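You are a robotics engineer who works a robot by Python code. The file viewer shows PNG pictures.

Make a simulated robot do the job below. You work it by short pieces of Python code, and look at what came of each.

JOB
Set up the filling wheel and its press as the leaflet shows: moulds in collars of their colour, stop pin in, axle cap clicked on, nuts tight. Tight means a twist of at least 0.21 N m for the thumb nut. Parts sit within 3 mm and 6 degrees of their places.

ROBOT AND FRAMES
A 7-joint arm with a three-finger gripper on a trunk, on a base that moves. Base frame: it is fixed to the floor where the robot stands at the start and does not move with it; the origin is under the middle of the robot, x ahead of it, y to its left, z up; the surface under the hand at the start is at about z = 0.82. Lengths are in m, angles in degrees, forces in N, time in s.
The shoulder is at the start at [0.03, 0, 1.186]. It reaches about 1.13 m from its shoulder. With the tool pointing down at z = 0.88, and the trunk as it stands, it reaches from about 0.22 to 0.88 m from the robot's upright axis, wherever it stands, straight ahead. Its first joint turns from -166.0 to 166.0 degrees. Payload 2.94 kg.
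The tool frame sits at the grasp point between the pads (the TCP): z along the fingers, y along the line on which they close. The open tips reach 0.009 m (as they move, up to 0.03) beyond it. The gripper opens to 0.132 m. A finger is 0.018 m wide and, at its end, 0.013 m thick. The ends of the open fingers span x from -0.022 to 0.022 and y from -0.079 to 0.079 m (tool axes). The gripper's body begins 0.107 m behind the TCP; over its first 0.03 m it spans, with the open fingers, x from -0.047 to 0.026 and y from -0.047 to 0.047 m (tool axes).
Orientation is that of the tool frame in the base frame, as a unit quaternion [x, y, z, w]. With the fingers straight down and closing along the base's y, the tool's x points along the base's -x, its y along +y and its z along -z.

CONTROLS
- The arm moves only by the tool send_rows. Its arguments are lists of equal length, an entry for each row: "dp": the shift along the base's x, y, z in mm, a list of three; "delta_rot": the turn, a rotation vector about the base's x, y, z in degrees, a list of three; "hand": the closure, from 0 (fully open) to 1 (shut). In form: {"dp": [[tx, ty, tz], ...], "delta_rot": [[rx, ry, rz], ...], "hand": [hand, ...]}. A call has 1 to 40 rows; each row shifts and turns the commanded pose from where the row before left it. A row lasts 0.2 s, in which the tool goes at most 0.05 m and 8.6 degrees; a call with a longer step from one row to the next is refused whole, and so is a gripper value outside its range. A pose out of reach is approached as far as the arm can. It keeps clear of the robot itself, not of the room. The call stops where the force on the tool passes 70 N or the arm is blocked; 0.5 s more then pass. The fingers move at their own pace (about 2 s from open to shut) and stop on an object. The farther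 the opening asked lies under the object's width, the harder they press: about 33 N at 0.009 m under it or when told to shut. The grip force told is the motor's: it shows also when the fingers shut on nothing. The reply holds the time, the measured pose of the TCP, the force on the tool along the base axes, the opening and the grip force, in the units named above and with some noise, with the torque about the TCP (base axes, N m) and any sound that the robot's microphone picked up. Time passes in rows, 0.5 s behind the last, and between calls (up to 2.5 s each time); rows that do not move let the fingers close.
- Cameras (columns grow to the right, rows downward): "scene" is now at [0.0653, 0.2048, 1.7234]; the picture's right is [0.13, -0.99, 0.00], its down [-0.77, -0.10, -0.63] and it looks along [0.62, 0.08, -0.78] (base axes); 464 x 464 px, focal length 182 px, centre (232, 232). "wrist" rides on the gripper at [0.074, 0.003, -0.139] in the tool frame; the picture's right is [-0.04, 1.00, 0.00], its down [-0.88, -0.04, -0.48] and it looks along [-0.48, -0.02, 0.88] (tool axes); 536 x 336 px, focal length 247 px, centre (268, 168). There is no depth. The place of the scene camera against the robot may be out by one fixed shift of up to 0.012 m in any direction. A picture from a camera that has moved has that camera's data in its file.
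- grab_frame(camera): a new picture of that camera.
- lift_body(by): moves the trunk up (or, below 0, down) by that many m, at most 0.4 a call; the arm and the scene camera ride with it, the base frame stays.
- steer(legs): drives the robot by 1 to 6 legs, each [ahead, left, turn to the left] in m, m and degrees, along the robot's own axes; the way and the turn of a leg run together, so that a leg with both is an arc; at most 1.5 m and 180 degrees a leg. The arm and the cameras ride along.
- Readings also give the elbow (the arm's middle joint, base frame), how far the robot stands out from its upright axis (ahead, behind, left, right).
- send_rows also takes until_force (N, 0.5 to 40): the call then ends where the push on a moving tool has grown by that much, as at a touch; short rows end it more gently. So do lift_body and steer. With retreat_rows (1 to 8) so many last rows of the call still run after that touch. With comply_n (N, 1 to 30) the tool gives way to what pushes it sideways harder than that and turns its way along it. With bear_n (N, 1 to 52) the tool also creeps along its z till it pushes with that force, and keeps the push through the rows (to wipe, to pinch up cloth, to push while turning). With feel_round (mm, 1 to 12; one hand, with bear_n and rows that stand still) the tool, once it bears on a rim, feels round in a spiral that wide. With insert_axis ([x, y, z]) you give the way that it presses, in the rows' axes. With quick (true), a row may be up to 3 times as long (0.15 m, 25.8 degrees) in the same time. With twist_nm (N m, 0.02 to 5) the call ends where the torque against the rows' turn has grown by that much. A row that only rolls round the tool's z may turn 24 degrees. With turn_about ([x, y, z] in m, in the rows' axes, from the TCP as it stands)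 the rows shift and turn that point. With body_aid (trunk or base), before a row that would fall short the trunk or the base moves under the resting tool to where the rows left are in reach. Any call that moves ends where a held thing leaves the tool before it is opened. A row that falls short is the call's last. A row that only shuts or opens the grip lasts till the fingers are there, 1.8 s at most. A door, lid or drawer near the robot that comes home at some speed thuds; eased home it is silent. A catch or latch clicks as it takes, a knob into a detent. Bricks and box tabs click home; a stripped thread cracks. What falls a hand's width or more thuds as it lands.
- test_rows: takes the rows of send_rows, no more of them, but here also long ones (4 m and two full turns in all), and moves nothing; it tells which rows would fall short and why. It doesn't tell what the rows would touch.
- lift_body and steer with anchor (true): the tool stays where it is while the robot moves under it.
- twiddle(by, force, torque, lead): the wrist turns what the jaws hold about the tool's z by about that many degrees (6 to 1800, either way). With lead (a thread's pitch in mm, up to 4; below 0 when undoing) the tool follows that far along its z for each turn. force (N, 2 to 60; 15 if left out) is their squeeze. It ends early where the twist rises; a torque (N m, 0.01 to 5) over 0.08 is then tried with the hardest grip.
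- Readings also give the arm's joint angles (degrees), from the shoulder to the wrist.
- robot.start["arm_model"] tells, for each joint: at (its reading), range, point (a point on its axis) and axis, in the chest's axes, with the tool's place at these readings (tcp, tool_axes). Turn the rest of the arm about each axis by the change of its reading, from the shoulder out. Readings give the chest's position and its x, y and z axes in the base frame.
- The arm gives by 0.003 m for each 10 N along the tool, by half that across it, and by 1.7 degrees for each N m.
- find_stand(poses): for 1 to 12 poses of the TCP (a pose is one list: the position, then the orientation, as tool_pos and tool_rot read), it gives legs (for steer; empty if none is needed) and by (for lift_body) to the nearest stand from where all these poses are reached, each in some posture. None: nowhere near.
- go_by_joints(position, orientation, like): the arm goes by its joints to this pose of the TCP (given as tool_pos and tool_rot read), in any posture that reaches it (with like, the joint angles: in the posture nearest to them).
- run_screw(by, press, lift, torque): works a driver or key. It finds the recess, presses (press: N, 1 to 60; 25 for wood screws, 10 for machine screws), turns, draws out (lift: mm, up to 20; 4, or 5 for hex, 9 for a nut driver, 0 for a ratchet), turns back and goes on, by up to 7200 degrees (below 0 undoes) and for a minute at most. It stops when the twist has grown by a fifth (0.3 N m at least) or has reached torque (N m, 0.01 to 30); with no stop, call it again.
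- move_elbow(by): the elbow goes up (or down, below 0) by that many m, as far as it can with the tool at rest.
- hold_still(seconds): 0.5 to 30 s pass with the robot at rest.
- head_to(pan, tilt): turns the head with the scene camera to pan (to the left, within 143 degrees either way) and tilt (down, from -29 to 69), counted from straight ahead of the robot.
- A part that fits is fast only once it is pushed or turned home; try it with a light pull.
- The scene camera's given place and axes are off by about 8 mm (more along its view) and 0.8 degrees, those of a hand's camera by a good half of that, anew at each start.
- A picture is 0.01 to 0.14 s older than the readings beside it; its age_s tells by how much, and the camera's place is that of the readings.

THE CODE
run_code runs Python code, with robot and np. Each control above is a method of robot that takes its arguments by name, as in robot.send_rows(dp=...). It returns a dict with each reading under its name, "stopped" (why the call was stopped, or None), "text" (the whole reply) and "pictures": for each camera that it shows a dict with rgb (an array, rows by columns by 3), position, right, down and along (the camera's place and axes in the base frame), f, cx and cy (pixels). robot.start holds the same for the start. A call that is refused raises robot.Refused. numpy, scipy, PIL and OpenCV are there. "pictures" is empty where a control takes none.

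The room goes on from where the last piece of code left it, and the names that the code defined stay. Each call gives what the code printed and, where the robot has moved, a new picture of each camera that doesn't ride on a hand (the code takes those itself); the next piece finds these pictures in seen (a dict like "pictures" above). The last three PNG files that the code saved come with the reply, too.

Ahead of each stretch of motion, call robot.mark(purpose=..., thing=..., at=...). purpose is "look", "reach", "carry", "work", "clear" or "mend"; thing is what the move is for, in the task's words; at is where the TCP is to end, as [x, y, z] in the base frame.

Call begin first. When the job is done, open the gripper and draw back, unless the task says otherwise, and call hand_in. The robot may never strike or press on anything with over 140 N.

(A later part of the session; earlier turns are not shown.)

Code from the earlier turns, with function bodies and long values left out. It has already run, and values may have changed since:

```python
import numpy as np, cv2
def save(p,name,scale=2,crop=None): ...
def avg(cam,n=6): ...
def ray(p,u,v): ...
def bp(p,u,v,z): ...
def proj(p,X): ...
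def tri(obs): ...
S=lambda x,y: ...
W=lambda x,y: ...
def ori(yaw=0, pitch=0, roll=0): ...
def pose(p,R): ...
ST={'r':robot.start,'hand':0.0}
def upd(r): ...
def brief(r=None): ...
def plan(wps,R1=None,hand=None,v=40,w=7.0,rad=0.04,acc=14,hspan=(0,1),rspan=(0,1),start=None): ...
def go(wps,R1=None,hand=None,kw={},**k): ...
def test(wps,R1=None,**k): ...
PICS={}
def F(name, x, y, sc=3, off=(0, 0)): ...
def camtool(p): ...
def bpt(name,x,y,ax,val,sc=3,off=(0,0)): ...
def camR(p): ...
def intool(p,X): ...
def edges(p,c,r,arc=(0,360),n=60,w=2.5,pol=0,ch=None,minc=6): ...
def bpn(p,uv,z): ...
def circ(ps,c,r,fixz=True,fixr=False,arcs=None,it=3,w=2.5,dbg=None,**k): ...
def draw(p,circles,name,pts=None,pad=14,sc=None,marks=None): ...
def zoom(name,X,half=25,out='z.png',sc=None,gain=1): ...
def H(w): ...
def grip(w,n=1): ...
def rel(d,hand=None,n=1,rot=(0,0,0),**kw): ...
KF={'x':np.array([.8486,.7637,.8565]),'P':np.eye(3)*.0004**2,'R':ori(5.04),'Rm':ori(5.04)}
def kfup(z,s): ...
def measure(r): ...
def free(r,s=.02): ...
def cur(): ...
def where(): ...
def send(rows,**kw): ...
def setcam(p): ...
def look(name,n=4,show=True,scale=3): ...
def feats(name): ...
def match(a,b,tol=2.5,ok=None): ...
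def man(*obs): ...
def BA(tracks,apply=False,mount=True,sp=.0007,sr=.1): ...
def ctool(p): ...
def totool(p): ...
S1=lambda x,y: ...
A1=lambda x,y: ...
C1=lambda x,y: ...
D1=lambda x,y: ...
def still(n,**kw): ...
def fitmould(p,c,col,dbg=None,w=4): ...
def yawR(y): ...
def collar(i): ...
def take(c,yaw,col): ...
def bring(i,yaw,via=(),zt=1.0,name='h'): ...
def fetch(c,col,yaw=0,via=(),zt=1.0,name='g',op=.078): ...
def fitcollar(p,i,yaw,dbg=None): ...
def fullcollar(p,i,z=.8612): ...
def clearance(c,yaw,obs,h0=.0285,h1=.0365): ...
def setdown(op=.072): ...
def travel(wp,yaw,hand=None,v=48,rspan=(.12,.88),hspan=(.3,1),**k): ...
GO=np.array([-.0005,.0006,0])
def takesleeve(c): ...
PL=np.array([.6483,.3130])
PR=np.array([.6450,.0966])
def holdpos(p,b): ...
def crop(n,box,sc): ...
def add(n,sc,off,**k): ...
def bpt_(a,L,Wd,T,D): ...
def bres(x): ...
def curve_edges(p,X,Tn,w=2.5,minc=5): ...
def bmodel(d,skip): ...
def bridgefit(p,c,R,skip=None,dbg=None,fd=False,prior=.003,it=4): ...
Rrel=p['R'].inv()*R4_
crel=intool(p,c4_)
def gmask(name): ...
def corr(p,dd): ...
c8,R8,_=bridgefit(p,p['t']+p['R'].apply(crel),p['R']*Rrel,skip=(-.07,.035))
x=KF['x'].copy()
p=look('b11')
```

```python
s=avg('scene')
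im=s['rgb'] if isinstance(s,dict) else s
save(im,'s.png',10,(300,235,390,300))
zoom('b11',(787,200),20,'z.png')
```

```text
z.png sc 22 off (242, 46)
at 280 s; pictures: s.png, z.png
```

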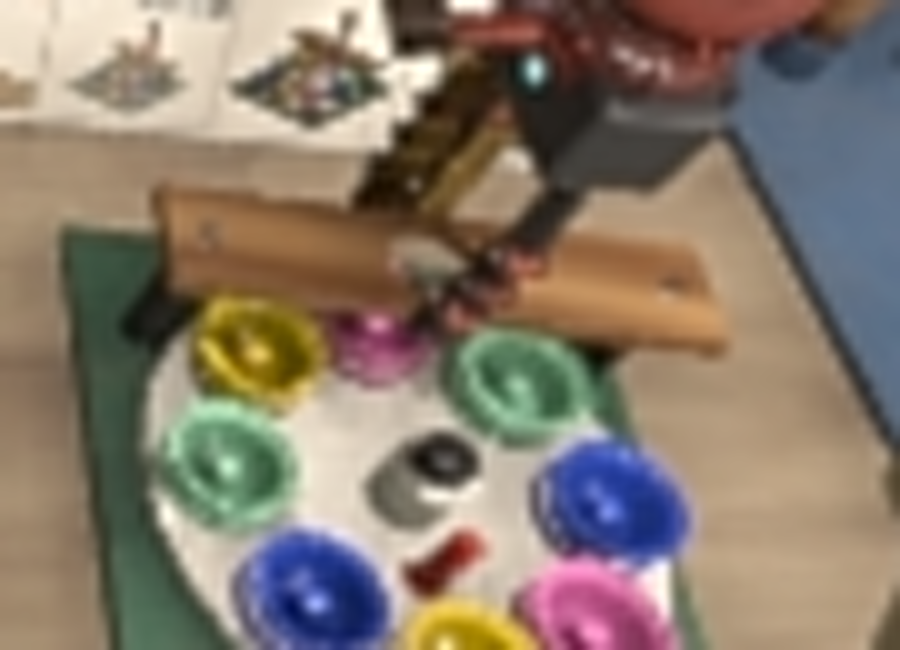

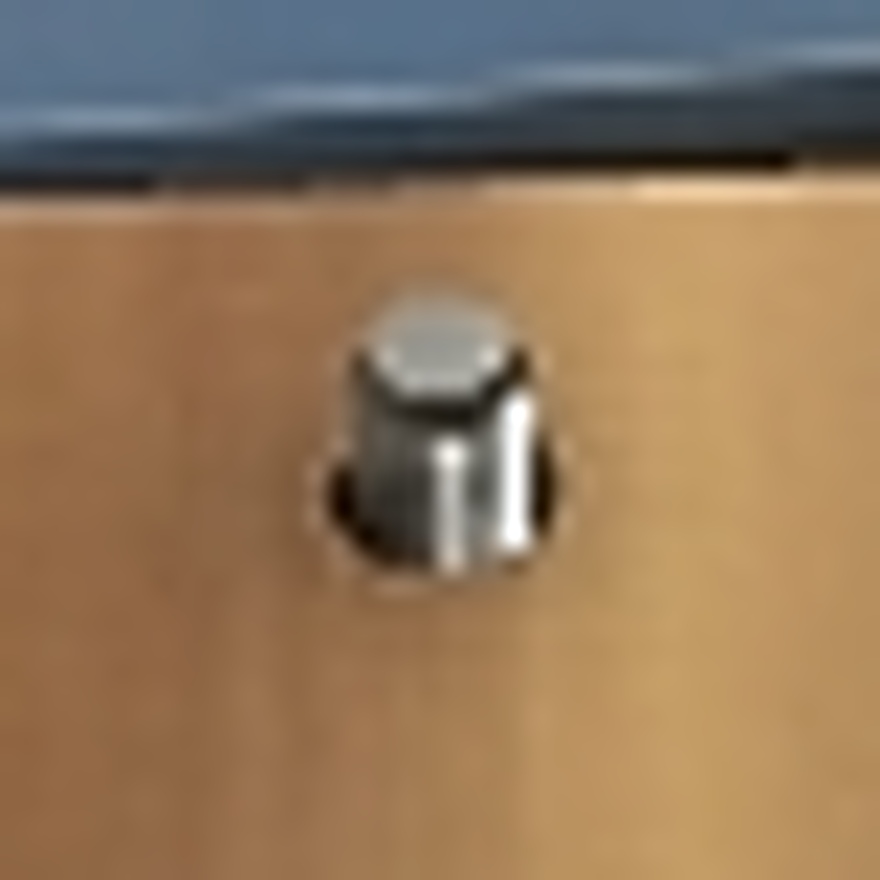

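```python
x=KF['x'].copy()
r=go([[x[0]+.0001,x[1]+.0003,.9405]],v=3,kw=dict(until_force=6))
p=look('b12')
```

```text
t 282.2 pos [0.6459, 0.2145, 0.9434] ypr [-91.13  -0.32   0.  ] F [0.1, 0.2, 0.5] M [-0.04, 0.02, 0.01] open 0.0555 gf 33.3 stop stopped in row 5: the force on the tool changed by as much as was asked; the commanded pose now lies on the row's line, as far along as the tool got
   | joints allow a turn about the tool's z of: [100.0, -230.0]
   | stopped in row 5: the force on the tool changed by as much as was asked; the commanded pose now lies on the row's line, as far along as the tool got
est [0.6459 0.2137 0.9436] sd [0.4 0.4 0.6] [-91.17  -0.33  -0.03]
at 282 s; pictures: scene, b12.png
```

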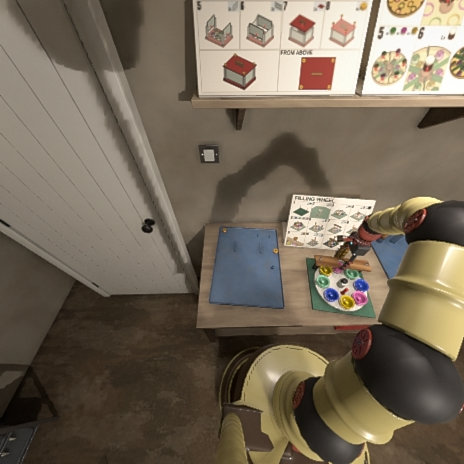

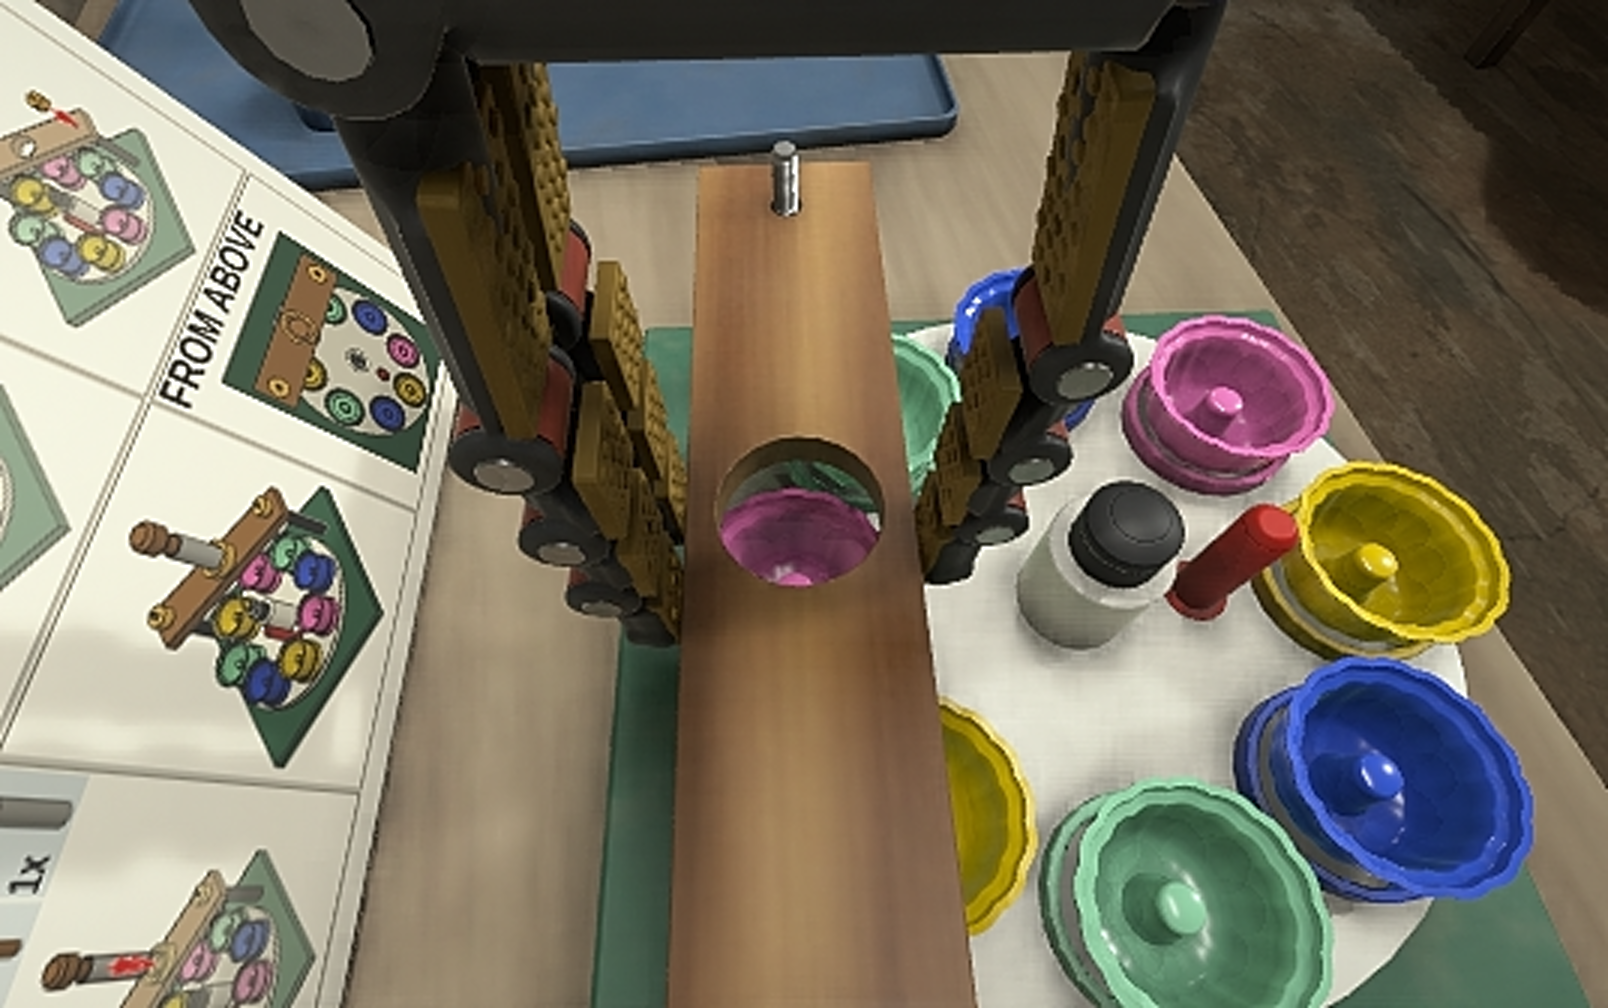

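```python
r=send(dict(dp=[[0,0,-.8]]*4+[[0,0,0]]*3,delta_rot=[[0,0,0]]*7,hand=[ST['hand']]*7),until_force=7)
print(r.get('mean force'))
p=look('b13')
```

```text
t 283.8 pos [0.6456, 0.2141, 0.9434] ypr [-91.3   -0.24   0.25] F [0.8, 2.0, 5.6] M [-0.07, -0.08, -0.03] open 0.0555 gf 32.9 stop None
   | mean force: [0.2, 1.15, 5.83]
   | joints allow a turn about the tool's z of: [100.0, -230.0]
est [0.6459 0.2139 0.9418] sd [0.4 0.4 0.5] [-91.28  -0.28   0.23]
[0.2, 1.15, 5.83]
at 284 s; pictures: scene, b13.png
```

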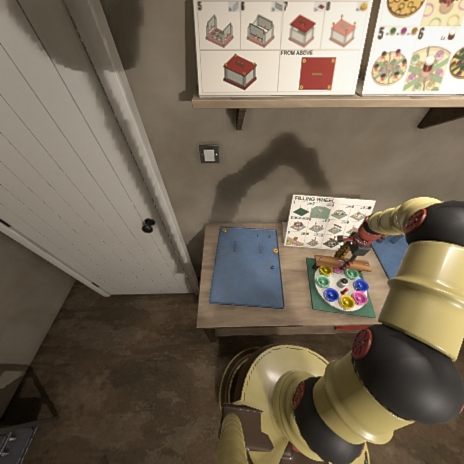

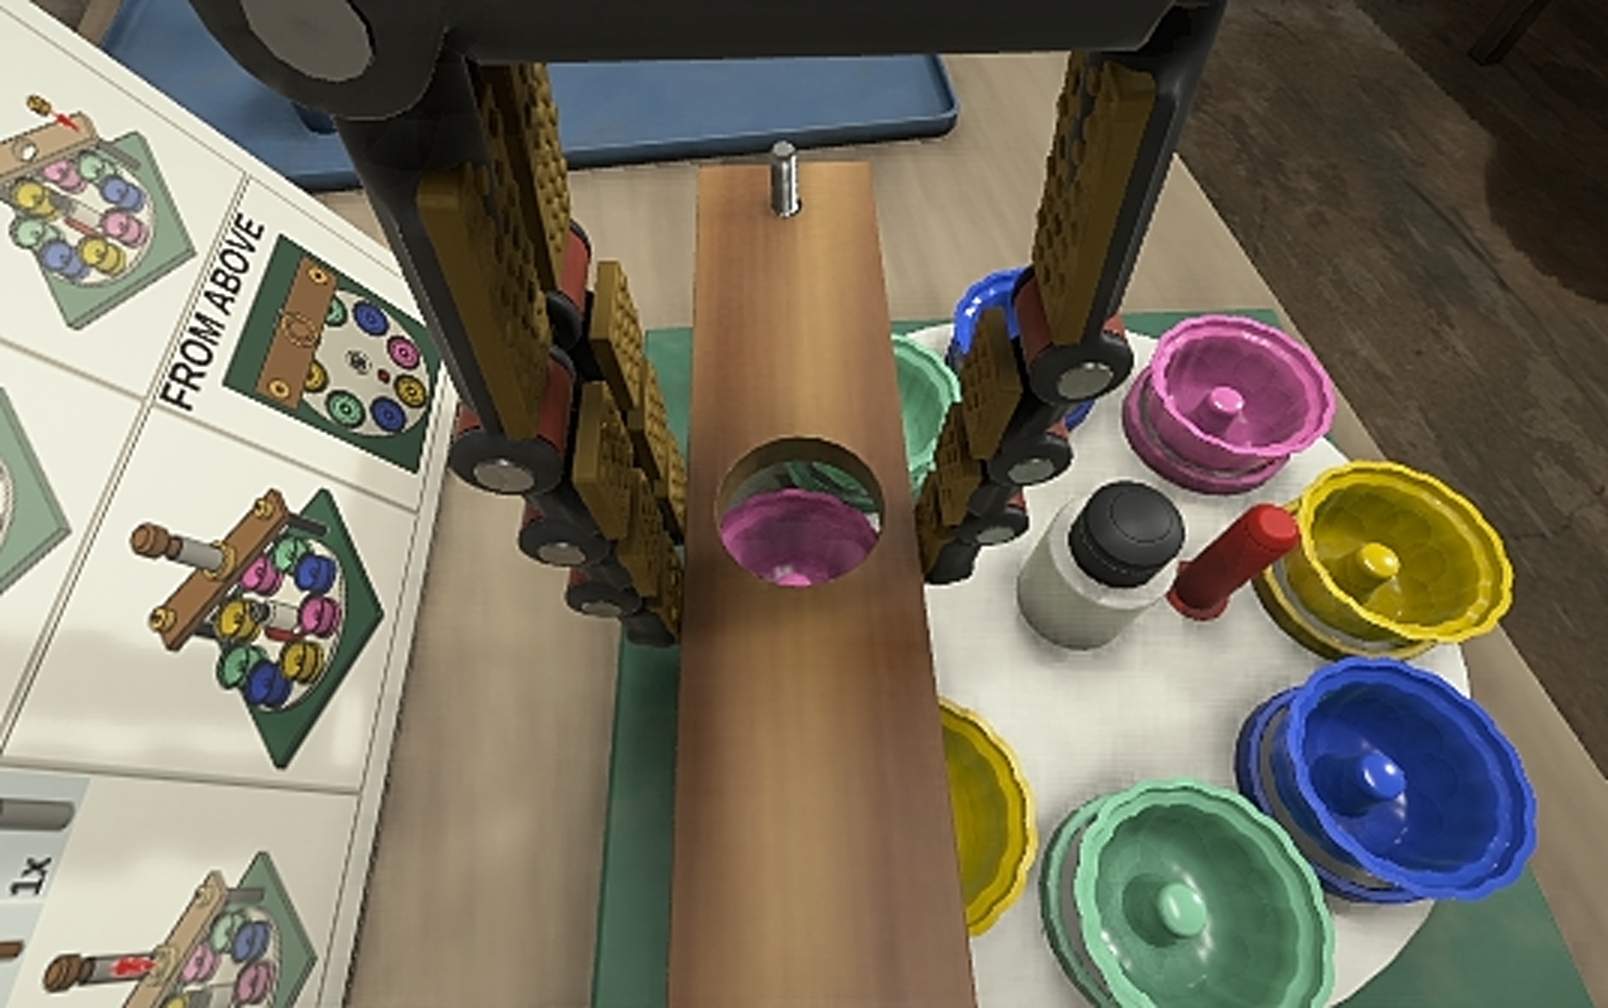

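```python
x=KF['x'].copy()
robot.mark(purpose='clear',thing='bridge',at=[x[0],x[1],1.0])
r=send(dict(dp=[[0,0,1.5],[0,0,0]],delta_rot=[[0,0,0]]*2,hand=[ST['hand'],H(.072)]))
N2=np.array([.734,.5137,.839])
robot.mark(purpose='reach',thing='thumb nut',at=[N2[0],N2[1],.858])
hv=N2[:2]+yawR(-66).apply([.008,0,0])[:2]
r=travel([[x[0],x[1],1.005],[.70,.42,1.005],[hv[0],hv[1],.905]],-66,hand=H(.042),hspan=(.3,1))
p=look('n2a')
```

```text
t 284.7 pos [0.6445, 0.2134, 0.9398] ypr [-91.3   -0.08   0.24] F [-1.3, 0.8, -0.1] M [0.01, 0.04, -0.02] open 0.0723 gf 0.1 stop None
   | joints allow a turn about the tool's z of: [100.0, -230.0]
est [0.6456 0.2138 0.9423] sd [0.3 0.3 0.4] [-91.26  -0.2    0.2 ]
t 288.3 pos [0.737, 0.5052, 0.9018] ypr [-65.92  -0.22  -0.13] F [-1.4, 0.1, -1.2] M [0.01, 0.0, -0.02] open 0.0422 gf 0.0 stop None
   | joints allow a turn about the tool's z of: [100.0, -240.0]
est [0.7367 0.5055 0.9028] sd [0.5 0.5 0.5] [-65.94  -0.18  -0.1 ]
at 288 s; pictures: scene, n2a.png
```

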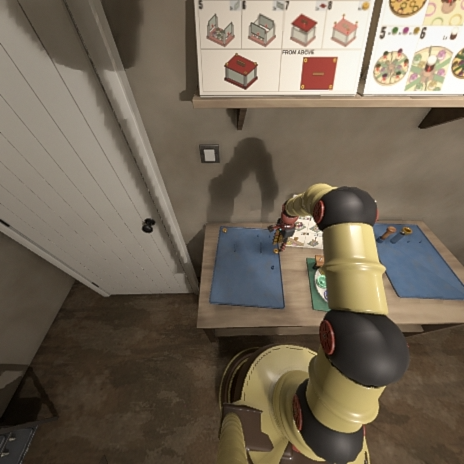

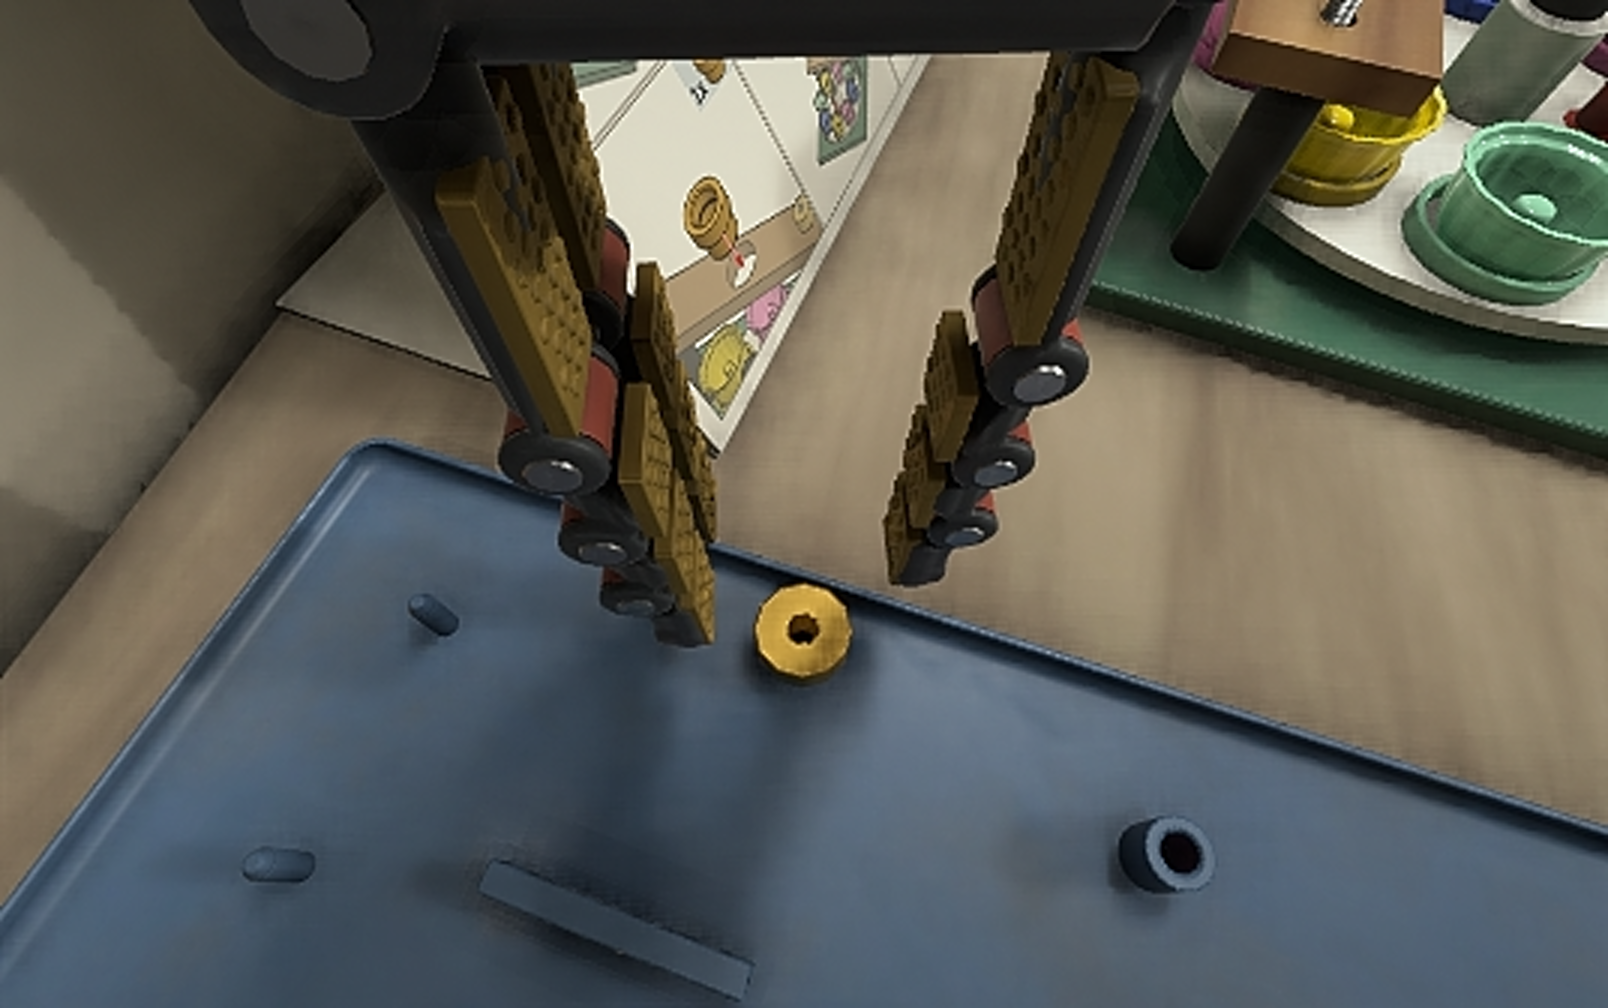

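```python
zoom('n2a',(803,625),30,'z.png',gain=1.3)
c,r_=circ(PICS['n2a'],bp(*F('n2a',803,630),.839),.014,dbg='d.png')
for pt in [(720,557),(900,607),(1100,668)]: print(bp(*F('n2a',*pt),.8255))
for pt in [(720,545),(900,595),(1100,655)]: print(bp(*F('n2a',*pt),.8325))
```

```text
z.png sc 15 off (237, 178)
circle [0.7339 0.5121 0.839 ] r 0.0133 n 60 med px 0.15
[0.7689 0.4954 0.8255]
[0.7107 0.4904 0.8255]
[0.6501 0.4868 0.8255]
[0.7686 0.4943 0.8325]
[0.7118 0.4895 0.8325]
[0.6527 0.4859 0.8325]
at 288 s; pictures: z.png, d.png
```

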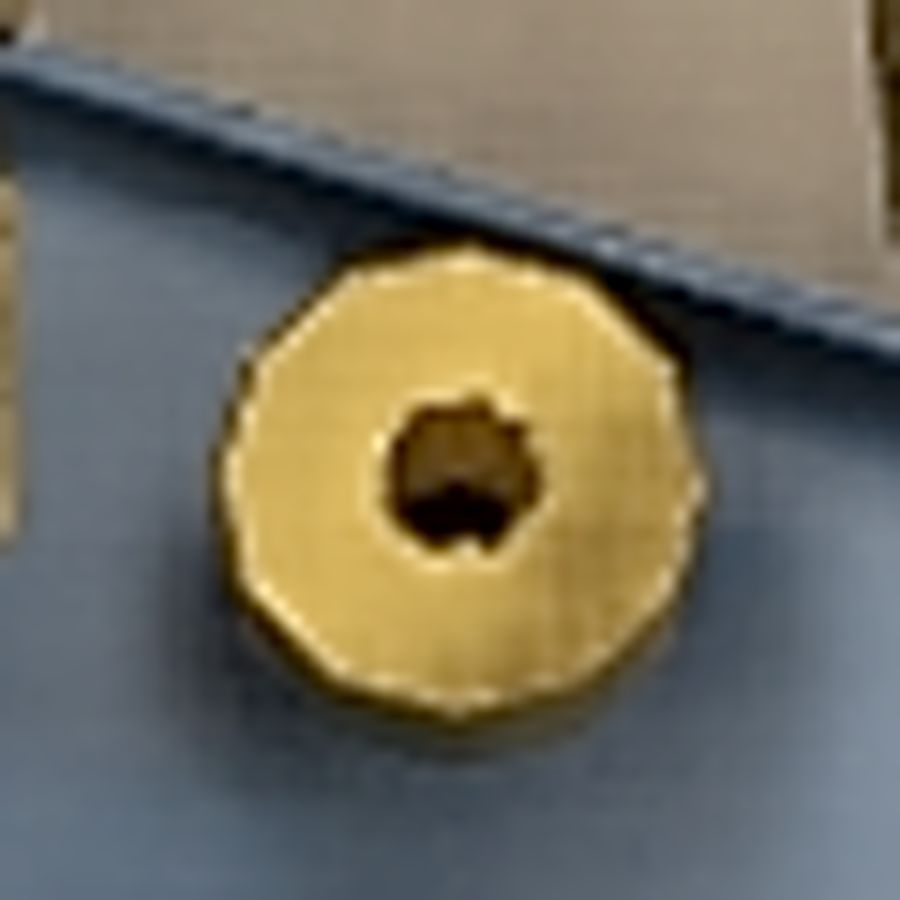

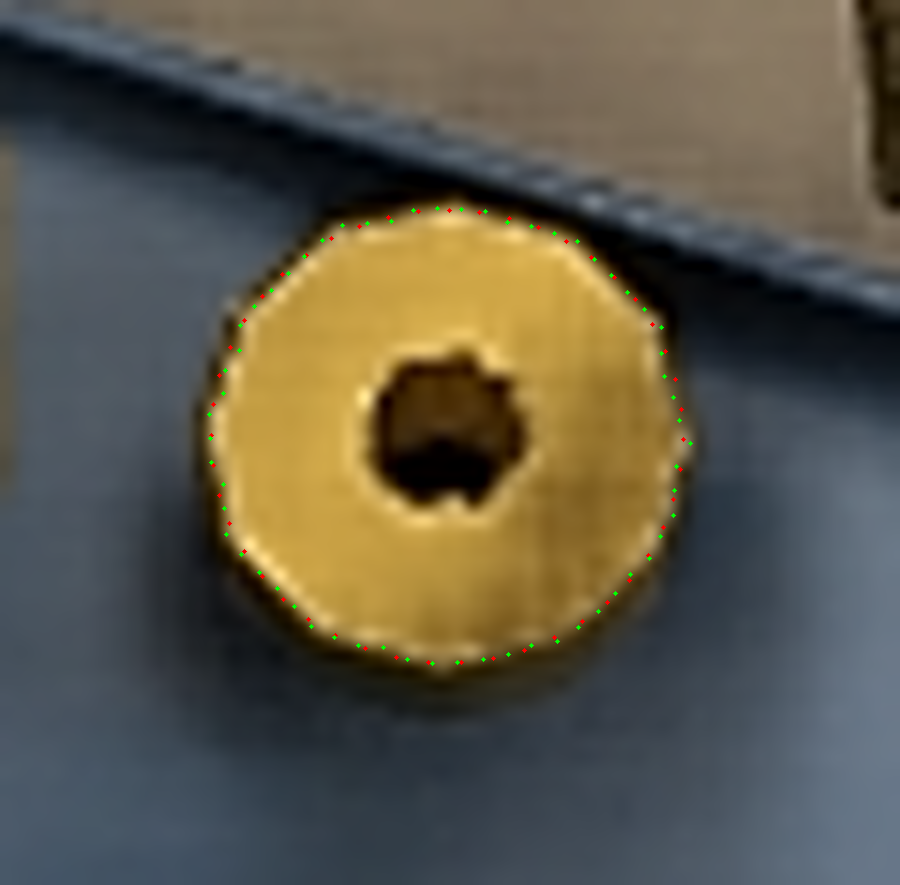

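```python
print(GO)
N2=np.array([.7339,.5121,.839])
t=N2[:2]-yawR(-69).apply([-.0008,.0006,0])[:2]
r=go([[t[0],t[1],.885],[t[0],t[1],.874]],ori(-69),hand=H(.036),v=12,hspan=(0,1))
r=go([[t[0],t[1],.859]],v=6,kw=dict(until_force=4))
p=look('n2b')
```

```text
[-0.0005  0.0006  0.    ]
t 289.7 pos [0.7339, 0.51, 0.8743] ypr [-69.06  -0.38  -0.15] F [0.6, 0.0, 0.4] M [-0.05, -0.02, 0.02] open 0.0366 gf 0.0 stop None
   | joints allow a turn about the tool's z of: [100.0, -240.0]
est [0.7337 0.5111 0.8744] sd [0.4 0.4 0.4] [-69.09  -0.39  -0.07]
t 291.0 pos [0.7348, 0.5102, 0.8637] ypr [-69.06  -0.29  -0.22] F [0.0, 0.2, 0.9] M [0.0, -0.02, 0.02] open 0.0366 gf 0.1 stop stopped in row 3: the force on the tool changed by as much as was asked; the commanded pose now lies on the row's line, as far along as the tool got
   | joints allow a turn about the tool's z of: [100.0, -240.0]
   | stopped in row 3: the force on the tool changed by as much as was asked; the commanded pose now lies on the row's line, as far along as the tool got
est [0.7341 0.5107 0.864 ] sd [0.4 0.4 0.6] [-69.09  -0.37  -0.12]
at 291 s; pictures: scene, n2b.png
```

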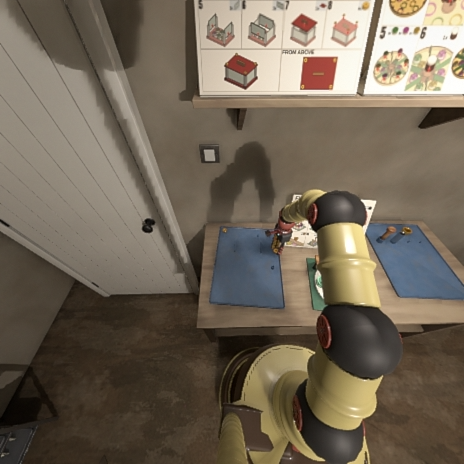

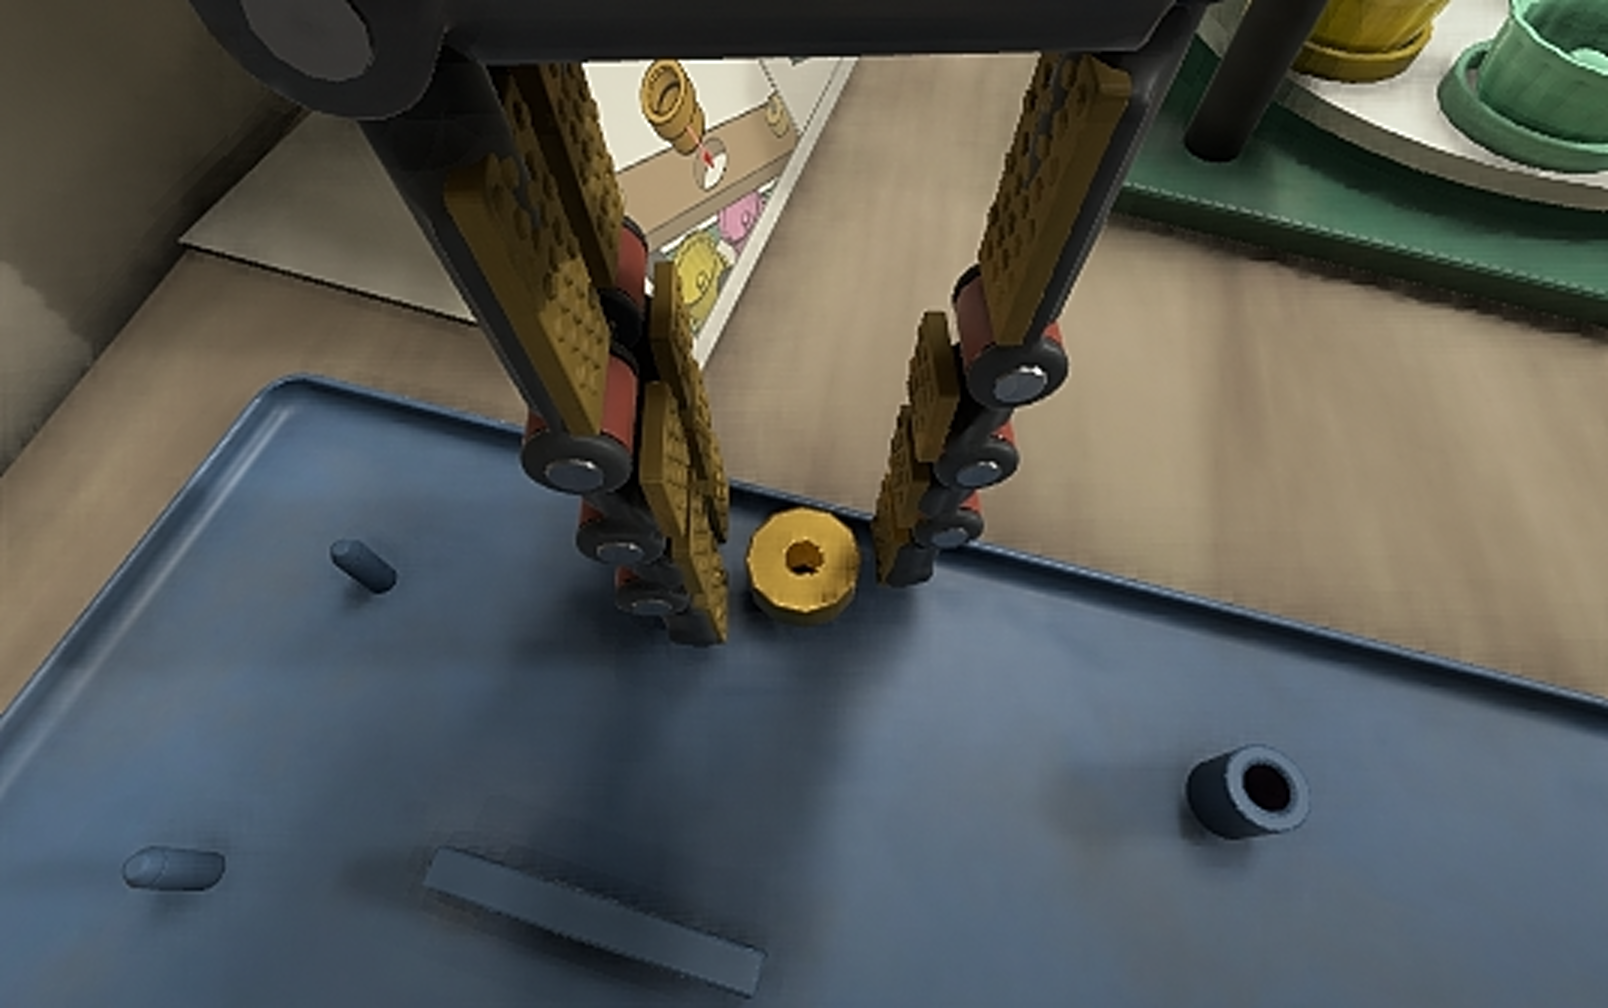

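```python
p=PICS['n2b']
c,r_=circ([PICS['n2a'],p],[.7339,.5121,.839],.0133,fixz=False)
c1,_=circ(p,c,r_,dbg='d.png')
zoom('n2b',(810,560),50,'z.png',gain=1.6)
print(intool(p,c1))
for pt in [(740,482),(860,515),(1100,575)]: print(bp(*F('n2b',*pt),.8335))
```

```text
circle [0.7348 0.5084 0.8278] r 0.0142 n 120 med px 0.28
circle [0.7345 0.5083 0.8278] r 0.0142 n 60 med px 0.21
z.png sc 9 off (220, 136)
[-0.0021 -0.0004  0.0362]
[0.7565 0.4955 0.8335]
[0.7239 0.4949 0.8335]
[0.6635 0.4922 0.8335]
at 291 s; pictures: d.png, z.png
```

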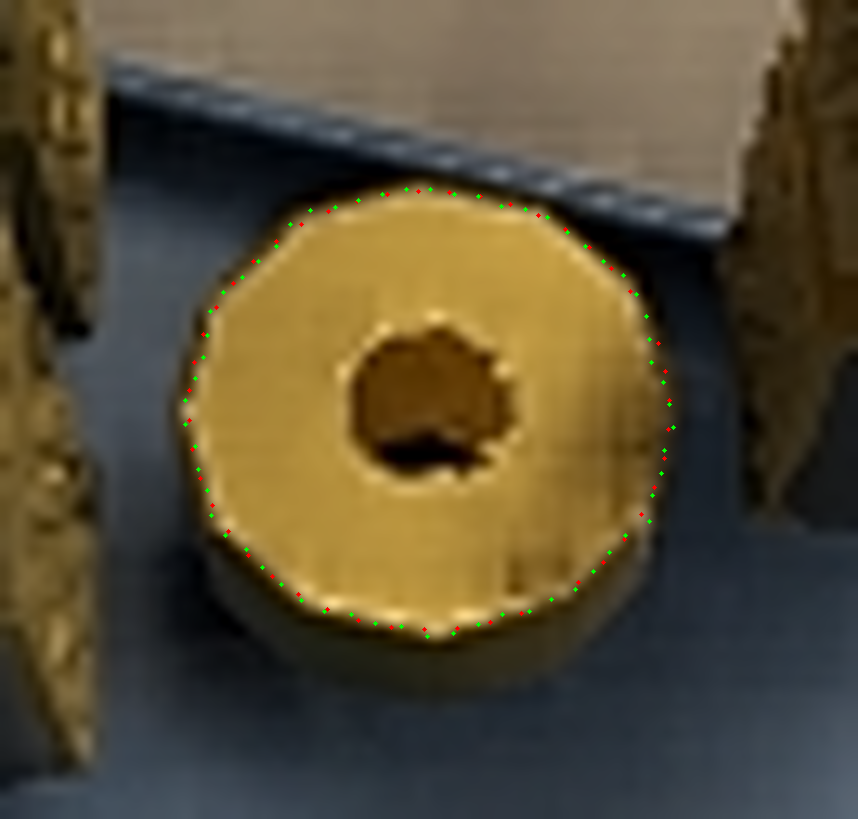

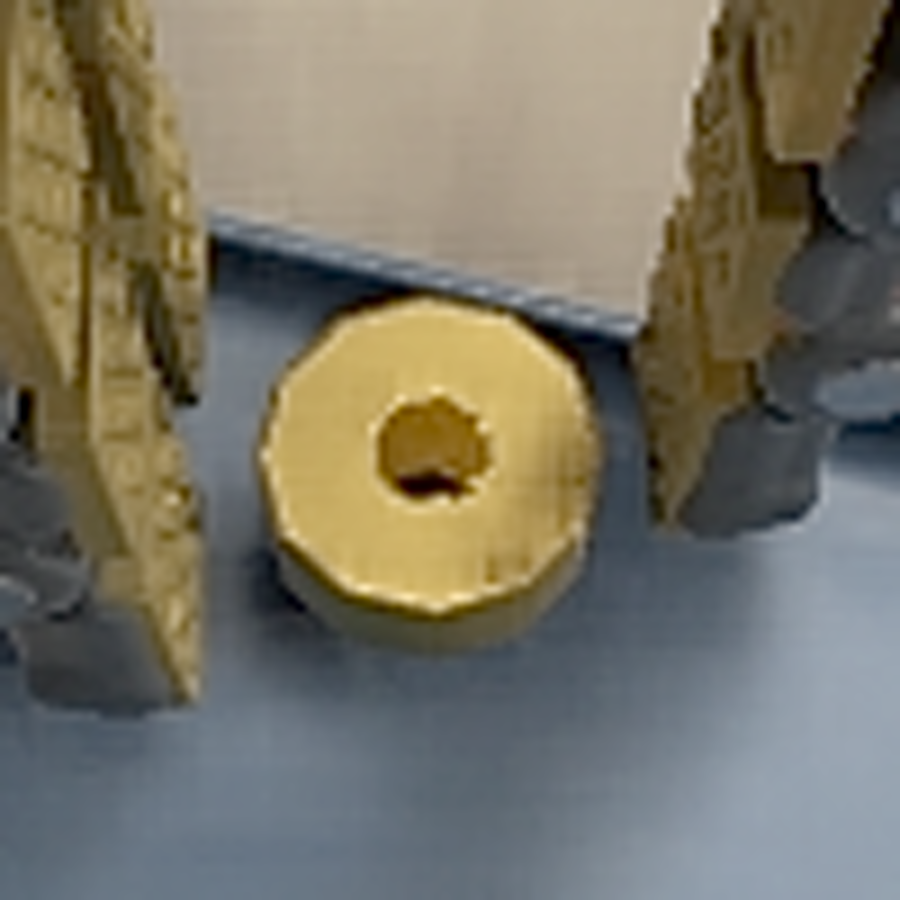

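```python
for z in (.836,.839,.842):
    for nm,pt in (('n2a',(803,630)),('n2b',(803,559))):
        q=PICS[nm];c,r_=circ(q,bp(*F(nm,*pt),z),.0133)
        if nm=='n2b': print('  in tool',intool(q,c))
for pt in [(220,235),(420,285),(630,338)]:
    X=bp(*F('n2b',*pt,9,(220,136)),.8335);print(X,intool(p,X))
# bottom near edge of the nut
X=bp(*F('n2b',437,652,9,(220,136)),.8255);Y=bp(*F('n2b',437,610,9,(220,136)),.839);print(X,Y)
```

```text
circle [0.7342 0.5111 0.836 ] r 0.0135 n 60 med px 0.12
circle [0.7334 0.5119 0.836 ] r 0.0135 n 60 med px 0.20
  in tool [ 0.0016 -0.0002  0.028 ]
circle [0.7339 0.5121 0.839 ] r 0.0133 n 60 med px 0.15
circle [0.7329 0.5132 0.839 ] r 0.0133 n 60 med px 0.20
  in tool [ 0.0029 -0.0002  0.025 ]
circle [0.7335 0.513  0.842 ] r 0.0131 n 60 med px 0.15
circle [0.7325 0.5145 0.842 ] r 0.0130 n 60 med px 0.19
  in tool [ 0.0043 -0.0001  0.0219]
[0.7577 0.4972 0.8335] [-0.0208  0.0173  0.0306]
[0.7396 0.4964 0.8335] [-0.0151  0.0001  0.0306]
[0.7211 0.4957 0.8335] [-0.0092 -0.0175  0.0306]
[0.7287 0.5246 0.8255] [0.7283 0.5259 0.839 ]
at 291 s; pictures: none, as the robot has not moved
```

```python
x=KF['x'].copy()
d=yawR(-70).apply([-.0036,0,0])
t=x+d
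r=go([[x[0]+d[0]*.3,x[1]+d[1]*.3,x[2]+.0012],[t[0],t[1],x[2]+.0012]],ori(-71),hand=H(.033),v=3)
r=go([[t[0],t[1],.859]],v=3,kw=dict(until_force=4))
p=look('n2c')
c,r_=circ(p,bp(*F('n2c',803,545),.8385),.0133);print(intool(p,c))
```

```text
t 292.1 pos [0.7325, 0.5137, 0.8652] ypr [-70.88  -0.16  -0.03] F [-0.2, 0.7, -0.1] M [-0.01, -0.01, 0.02] open 0.0332 gf 0.1 stop None
   | joints allow a turn about the tool's z of: [100.0, -240.0]
est [0.7328 0.5141 0.8652] sd [0.4 0.4 0.5] [-70.9   -0.15  -0.02]
t 293.0 pos [0.7331, 0.5139, 0.8582] ypr [-70.88  -0.16  -0.03] F [0.4, 0.6, -0.1] M [0.01, 0.01, -0.05] open 0.0332 gf 0.0 stop None
   | joints allow a turn about the tool's z of: [100.0, -240.0]
est [0.7329 0.5142 0.8587] sd [0.4 0.4 0.4] [-70.91  -0.12  -0.1 ]
circle [0.7328 0.5152 0.8385] r 0.0141 n 37 med px 0.40
[0.0011 0.0002 0.0202]
at 293 s; pictures: scene, n2c.png
```

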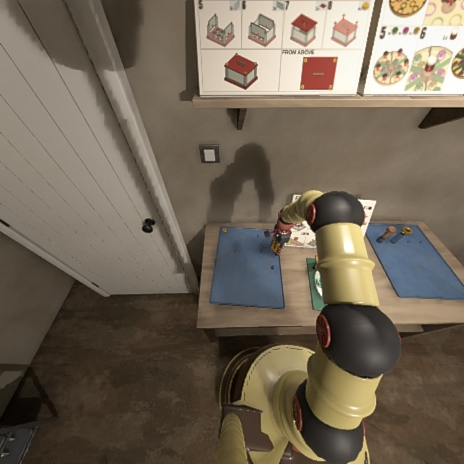

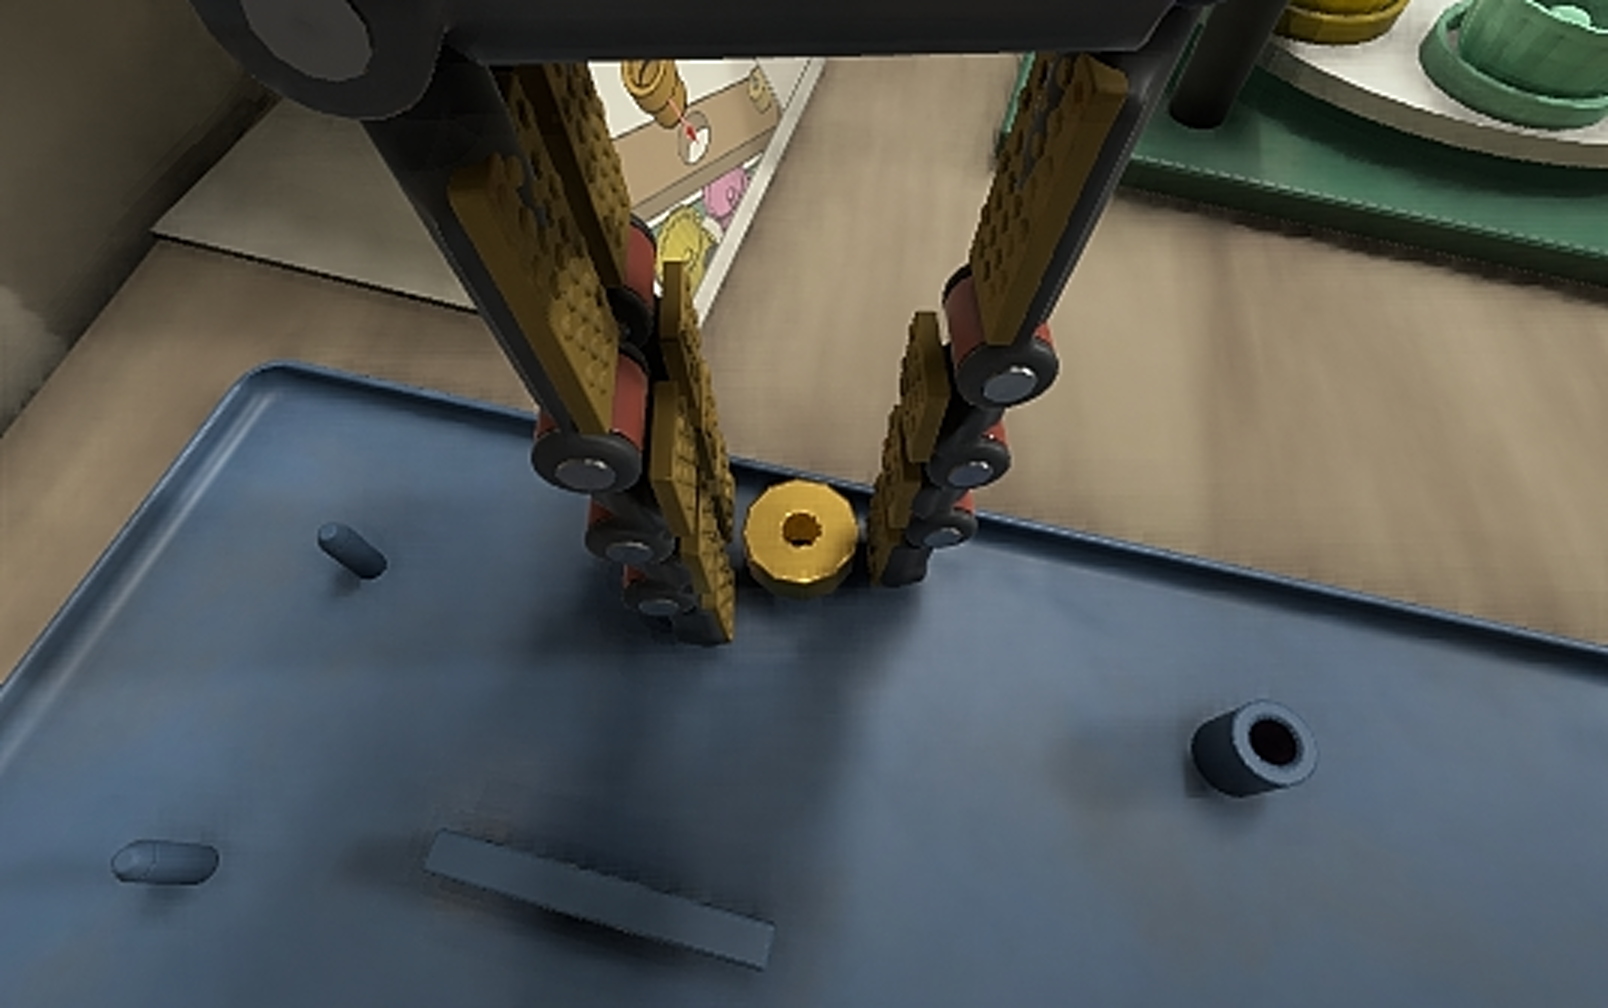

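```python
r=grip(.015)
p=look('n2d',show=False)
zg=KF['x'][2];print('zg',zg,PL,PR)
x=KF['x'].copy()
robot.mark(purpose='carry',thing='thumb nut',at=[.6485,.3132,.974])
Y=-45
hv=np.array([.6485,.3132])+yawR(Y).apply([.012,0,0])[:2]
r=travel([[x[0],x[1],.93],[.70,.43,1.0],[hv[0],hv[1],.994]],Y,rspan=(.2,.9))
p=look('n2e')
```

```text
t 294.2 pos [0.7309, 0.5139, 0.8576] ypr [-70.88  -0.23  -0.12] F [0.4, 0.8, 0.1] M [0.02, 0.0, 0.01] open 0.0273 gf 32.6 stop None
   | mean force: [0.04, -0.28, 0.1]
   | joints allow a turn about the tool's z of: [100.0, -240.0]
est [0.7324 0.5143 0.8585] sd [0.3 0.3 0.4] [-70.88  -0.19  -0.19]
zg 0.8584799248085783 [0.6483 0.313 ] [0.645  0.0966]
t 297.4 pos [0.658, 0.3049, 0.9922] ypr [-45.18  -0.02   0.26] F [-0.1, -0.5, -1.6] M [0.01, -0.03, 0.01] open 0.0273 gf 33.0 stop None
   | joints allow a turn about the tool's z of: [140.0, -190.0]
est [0.6579 0.3054 0.9932] sd [0.5 0.5 0.5] [-45.14  -0.02   0.23]
at 297 s; pictures: scene, n2e.png
```

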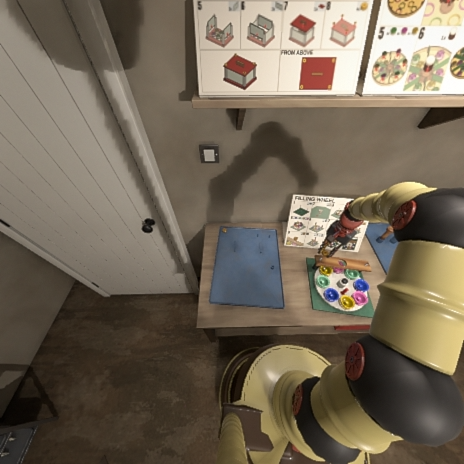

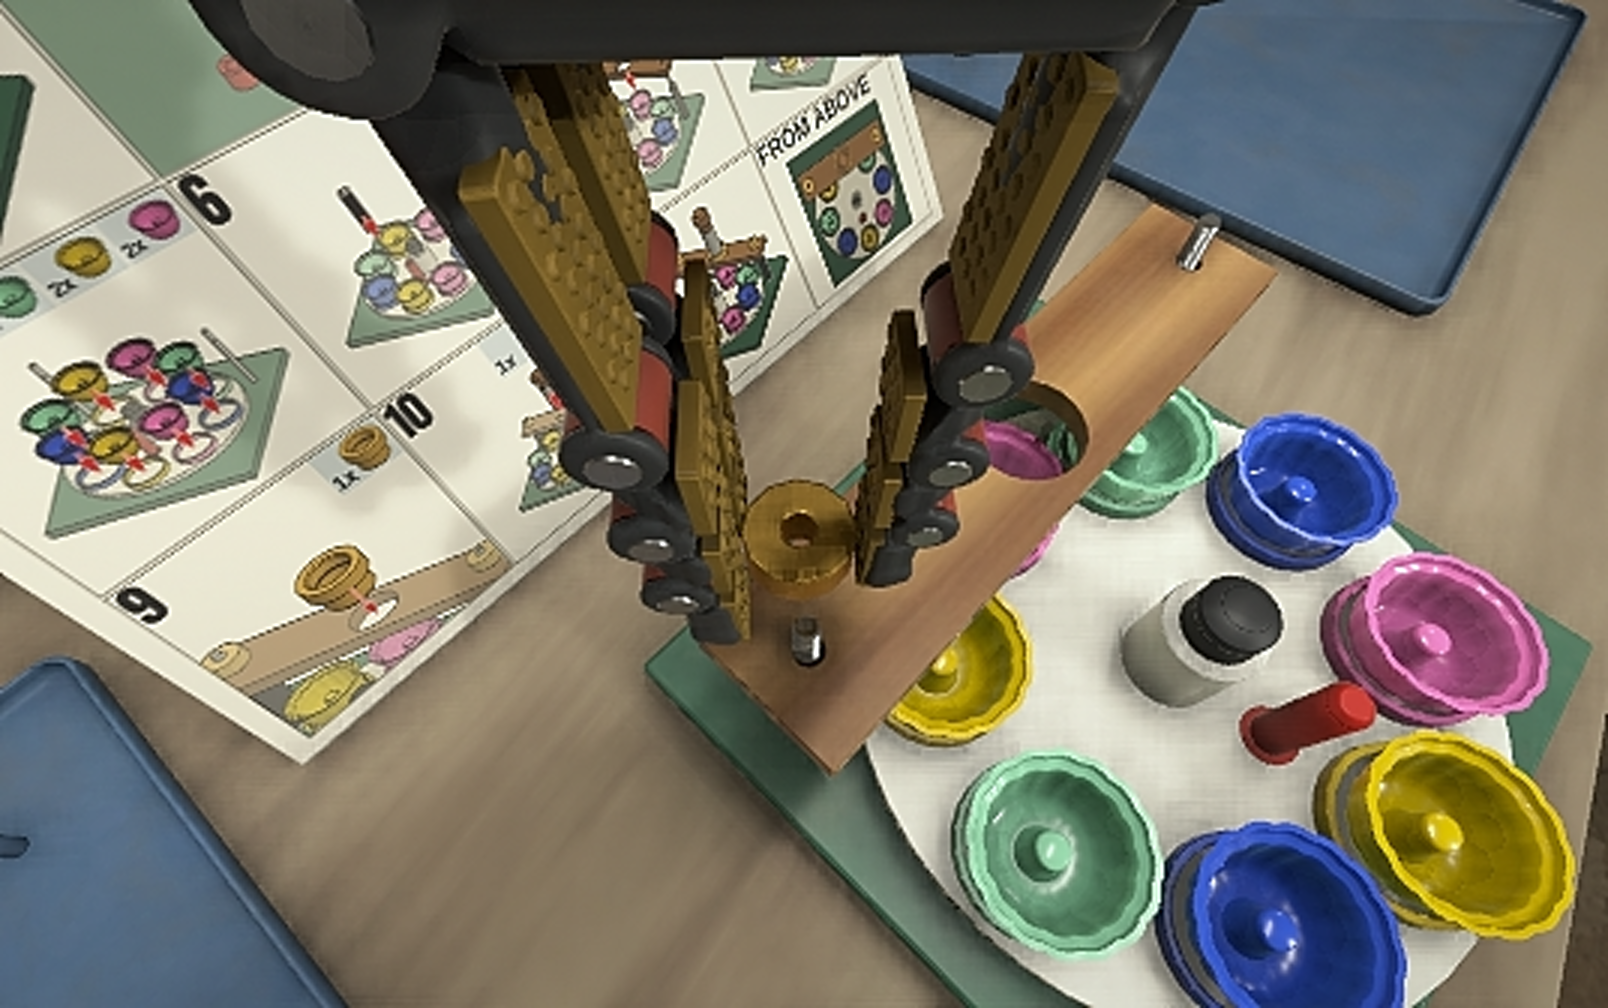

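```python
p=PICS['n2e']
zoom('n2e',(803,575),36,'z.png',gain=1.5)
q=totool(p)
for zt in (-.018,-.020,-.022):
    c0=bp(q,*F('n2e',800,530)[1:],zt)
    cn,rn=circ(totool(PICS['n2d']),c0,.0134,w=2)
    cn,rn=circ(q,c0,.0134,w=2)
print(bp(*F('n2e',806,627),.9405), bp(*F('n2e',808,652),.9205))
```

```text
z.png sc 12 off (231, 155)
circle [ 0.0011  0.0006 -0.018 ] r 0.0131 n 58 med px 0.19
circle [ 0.0015  0.0007 -0.018 ] r 0.0133 n 57 med px 0.37
circle [ 0.0021  0.0006 -0.02  ] r 0.0133 n 58 med px 0.21
circle [ 0.0025  0.0008 -0.02  ] r 0.0135 n 55 med px 0.42
circle [ 0.0031  0.0005 -0.022 ] r 0.0135 n 58 med px 0.20
circle [ 0.0035  0.0008 -0.022 ] r 0.0137 n 55 med px 0.41
[0.6503 0.3128 0.9405] [0.6494 0.313  0.9205]
at 297 s; pictures: z.png
```

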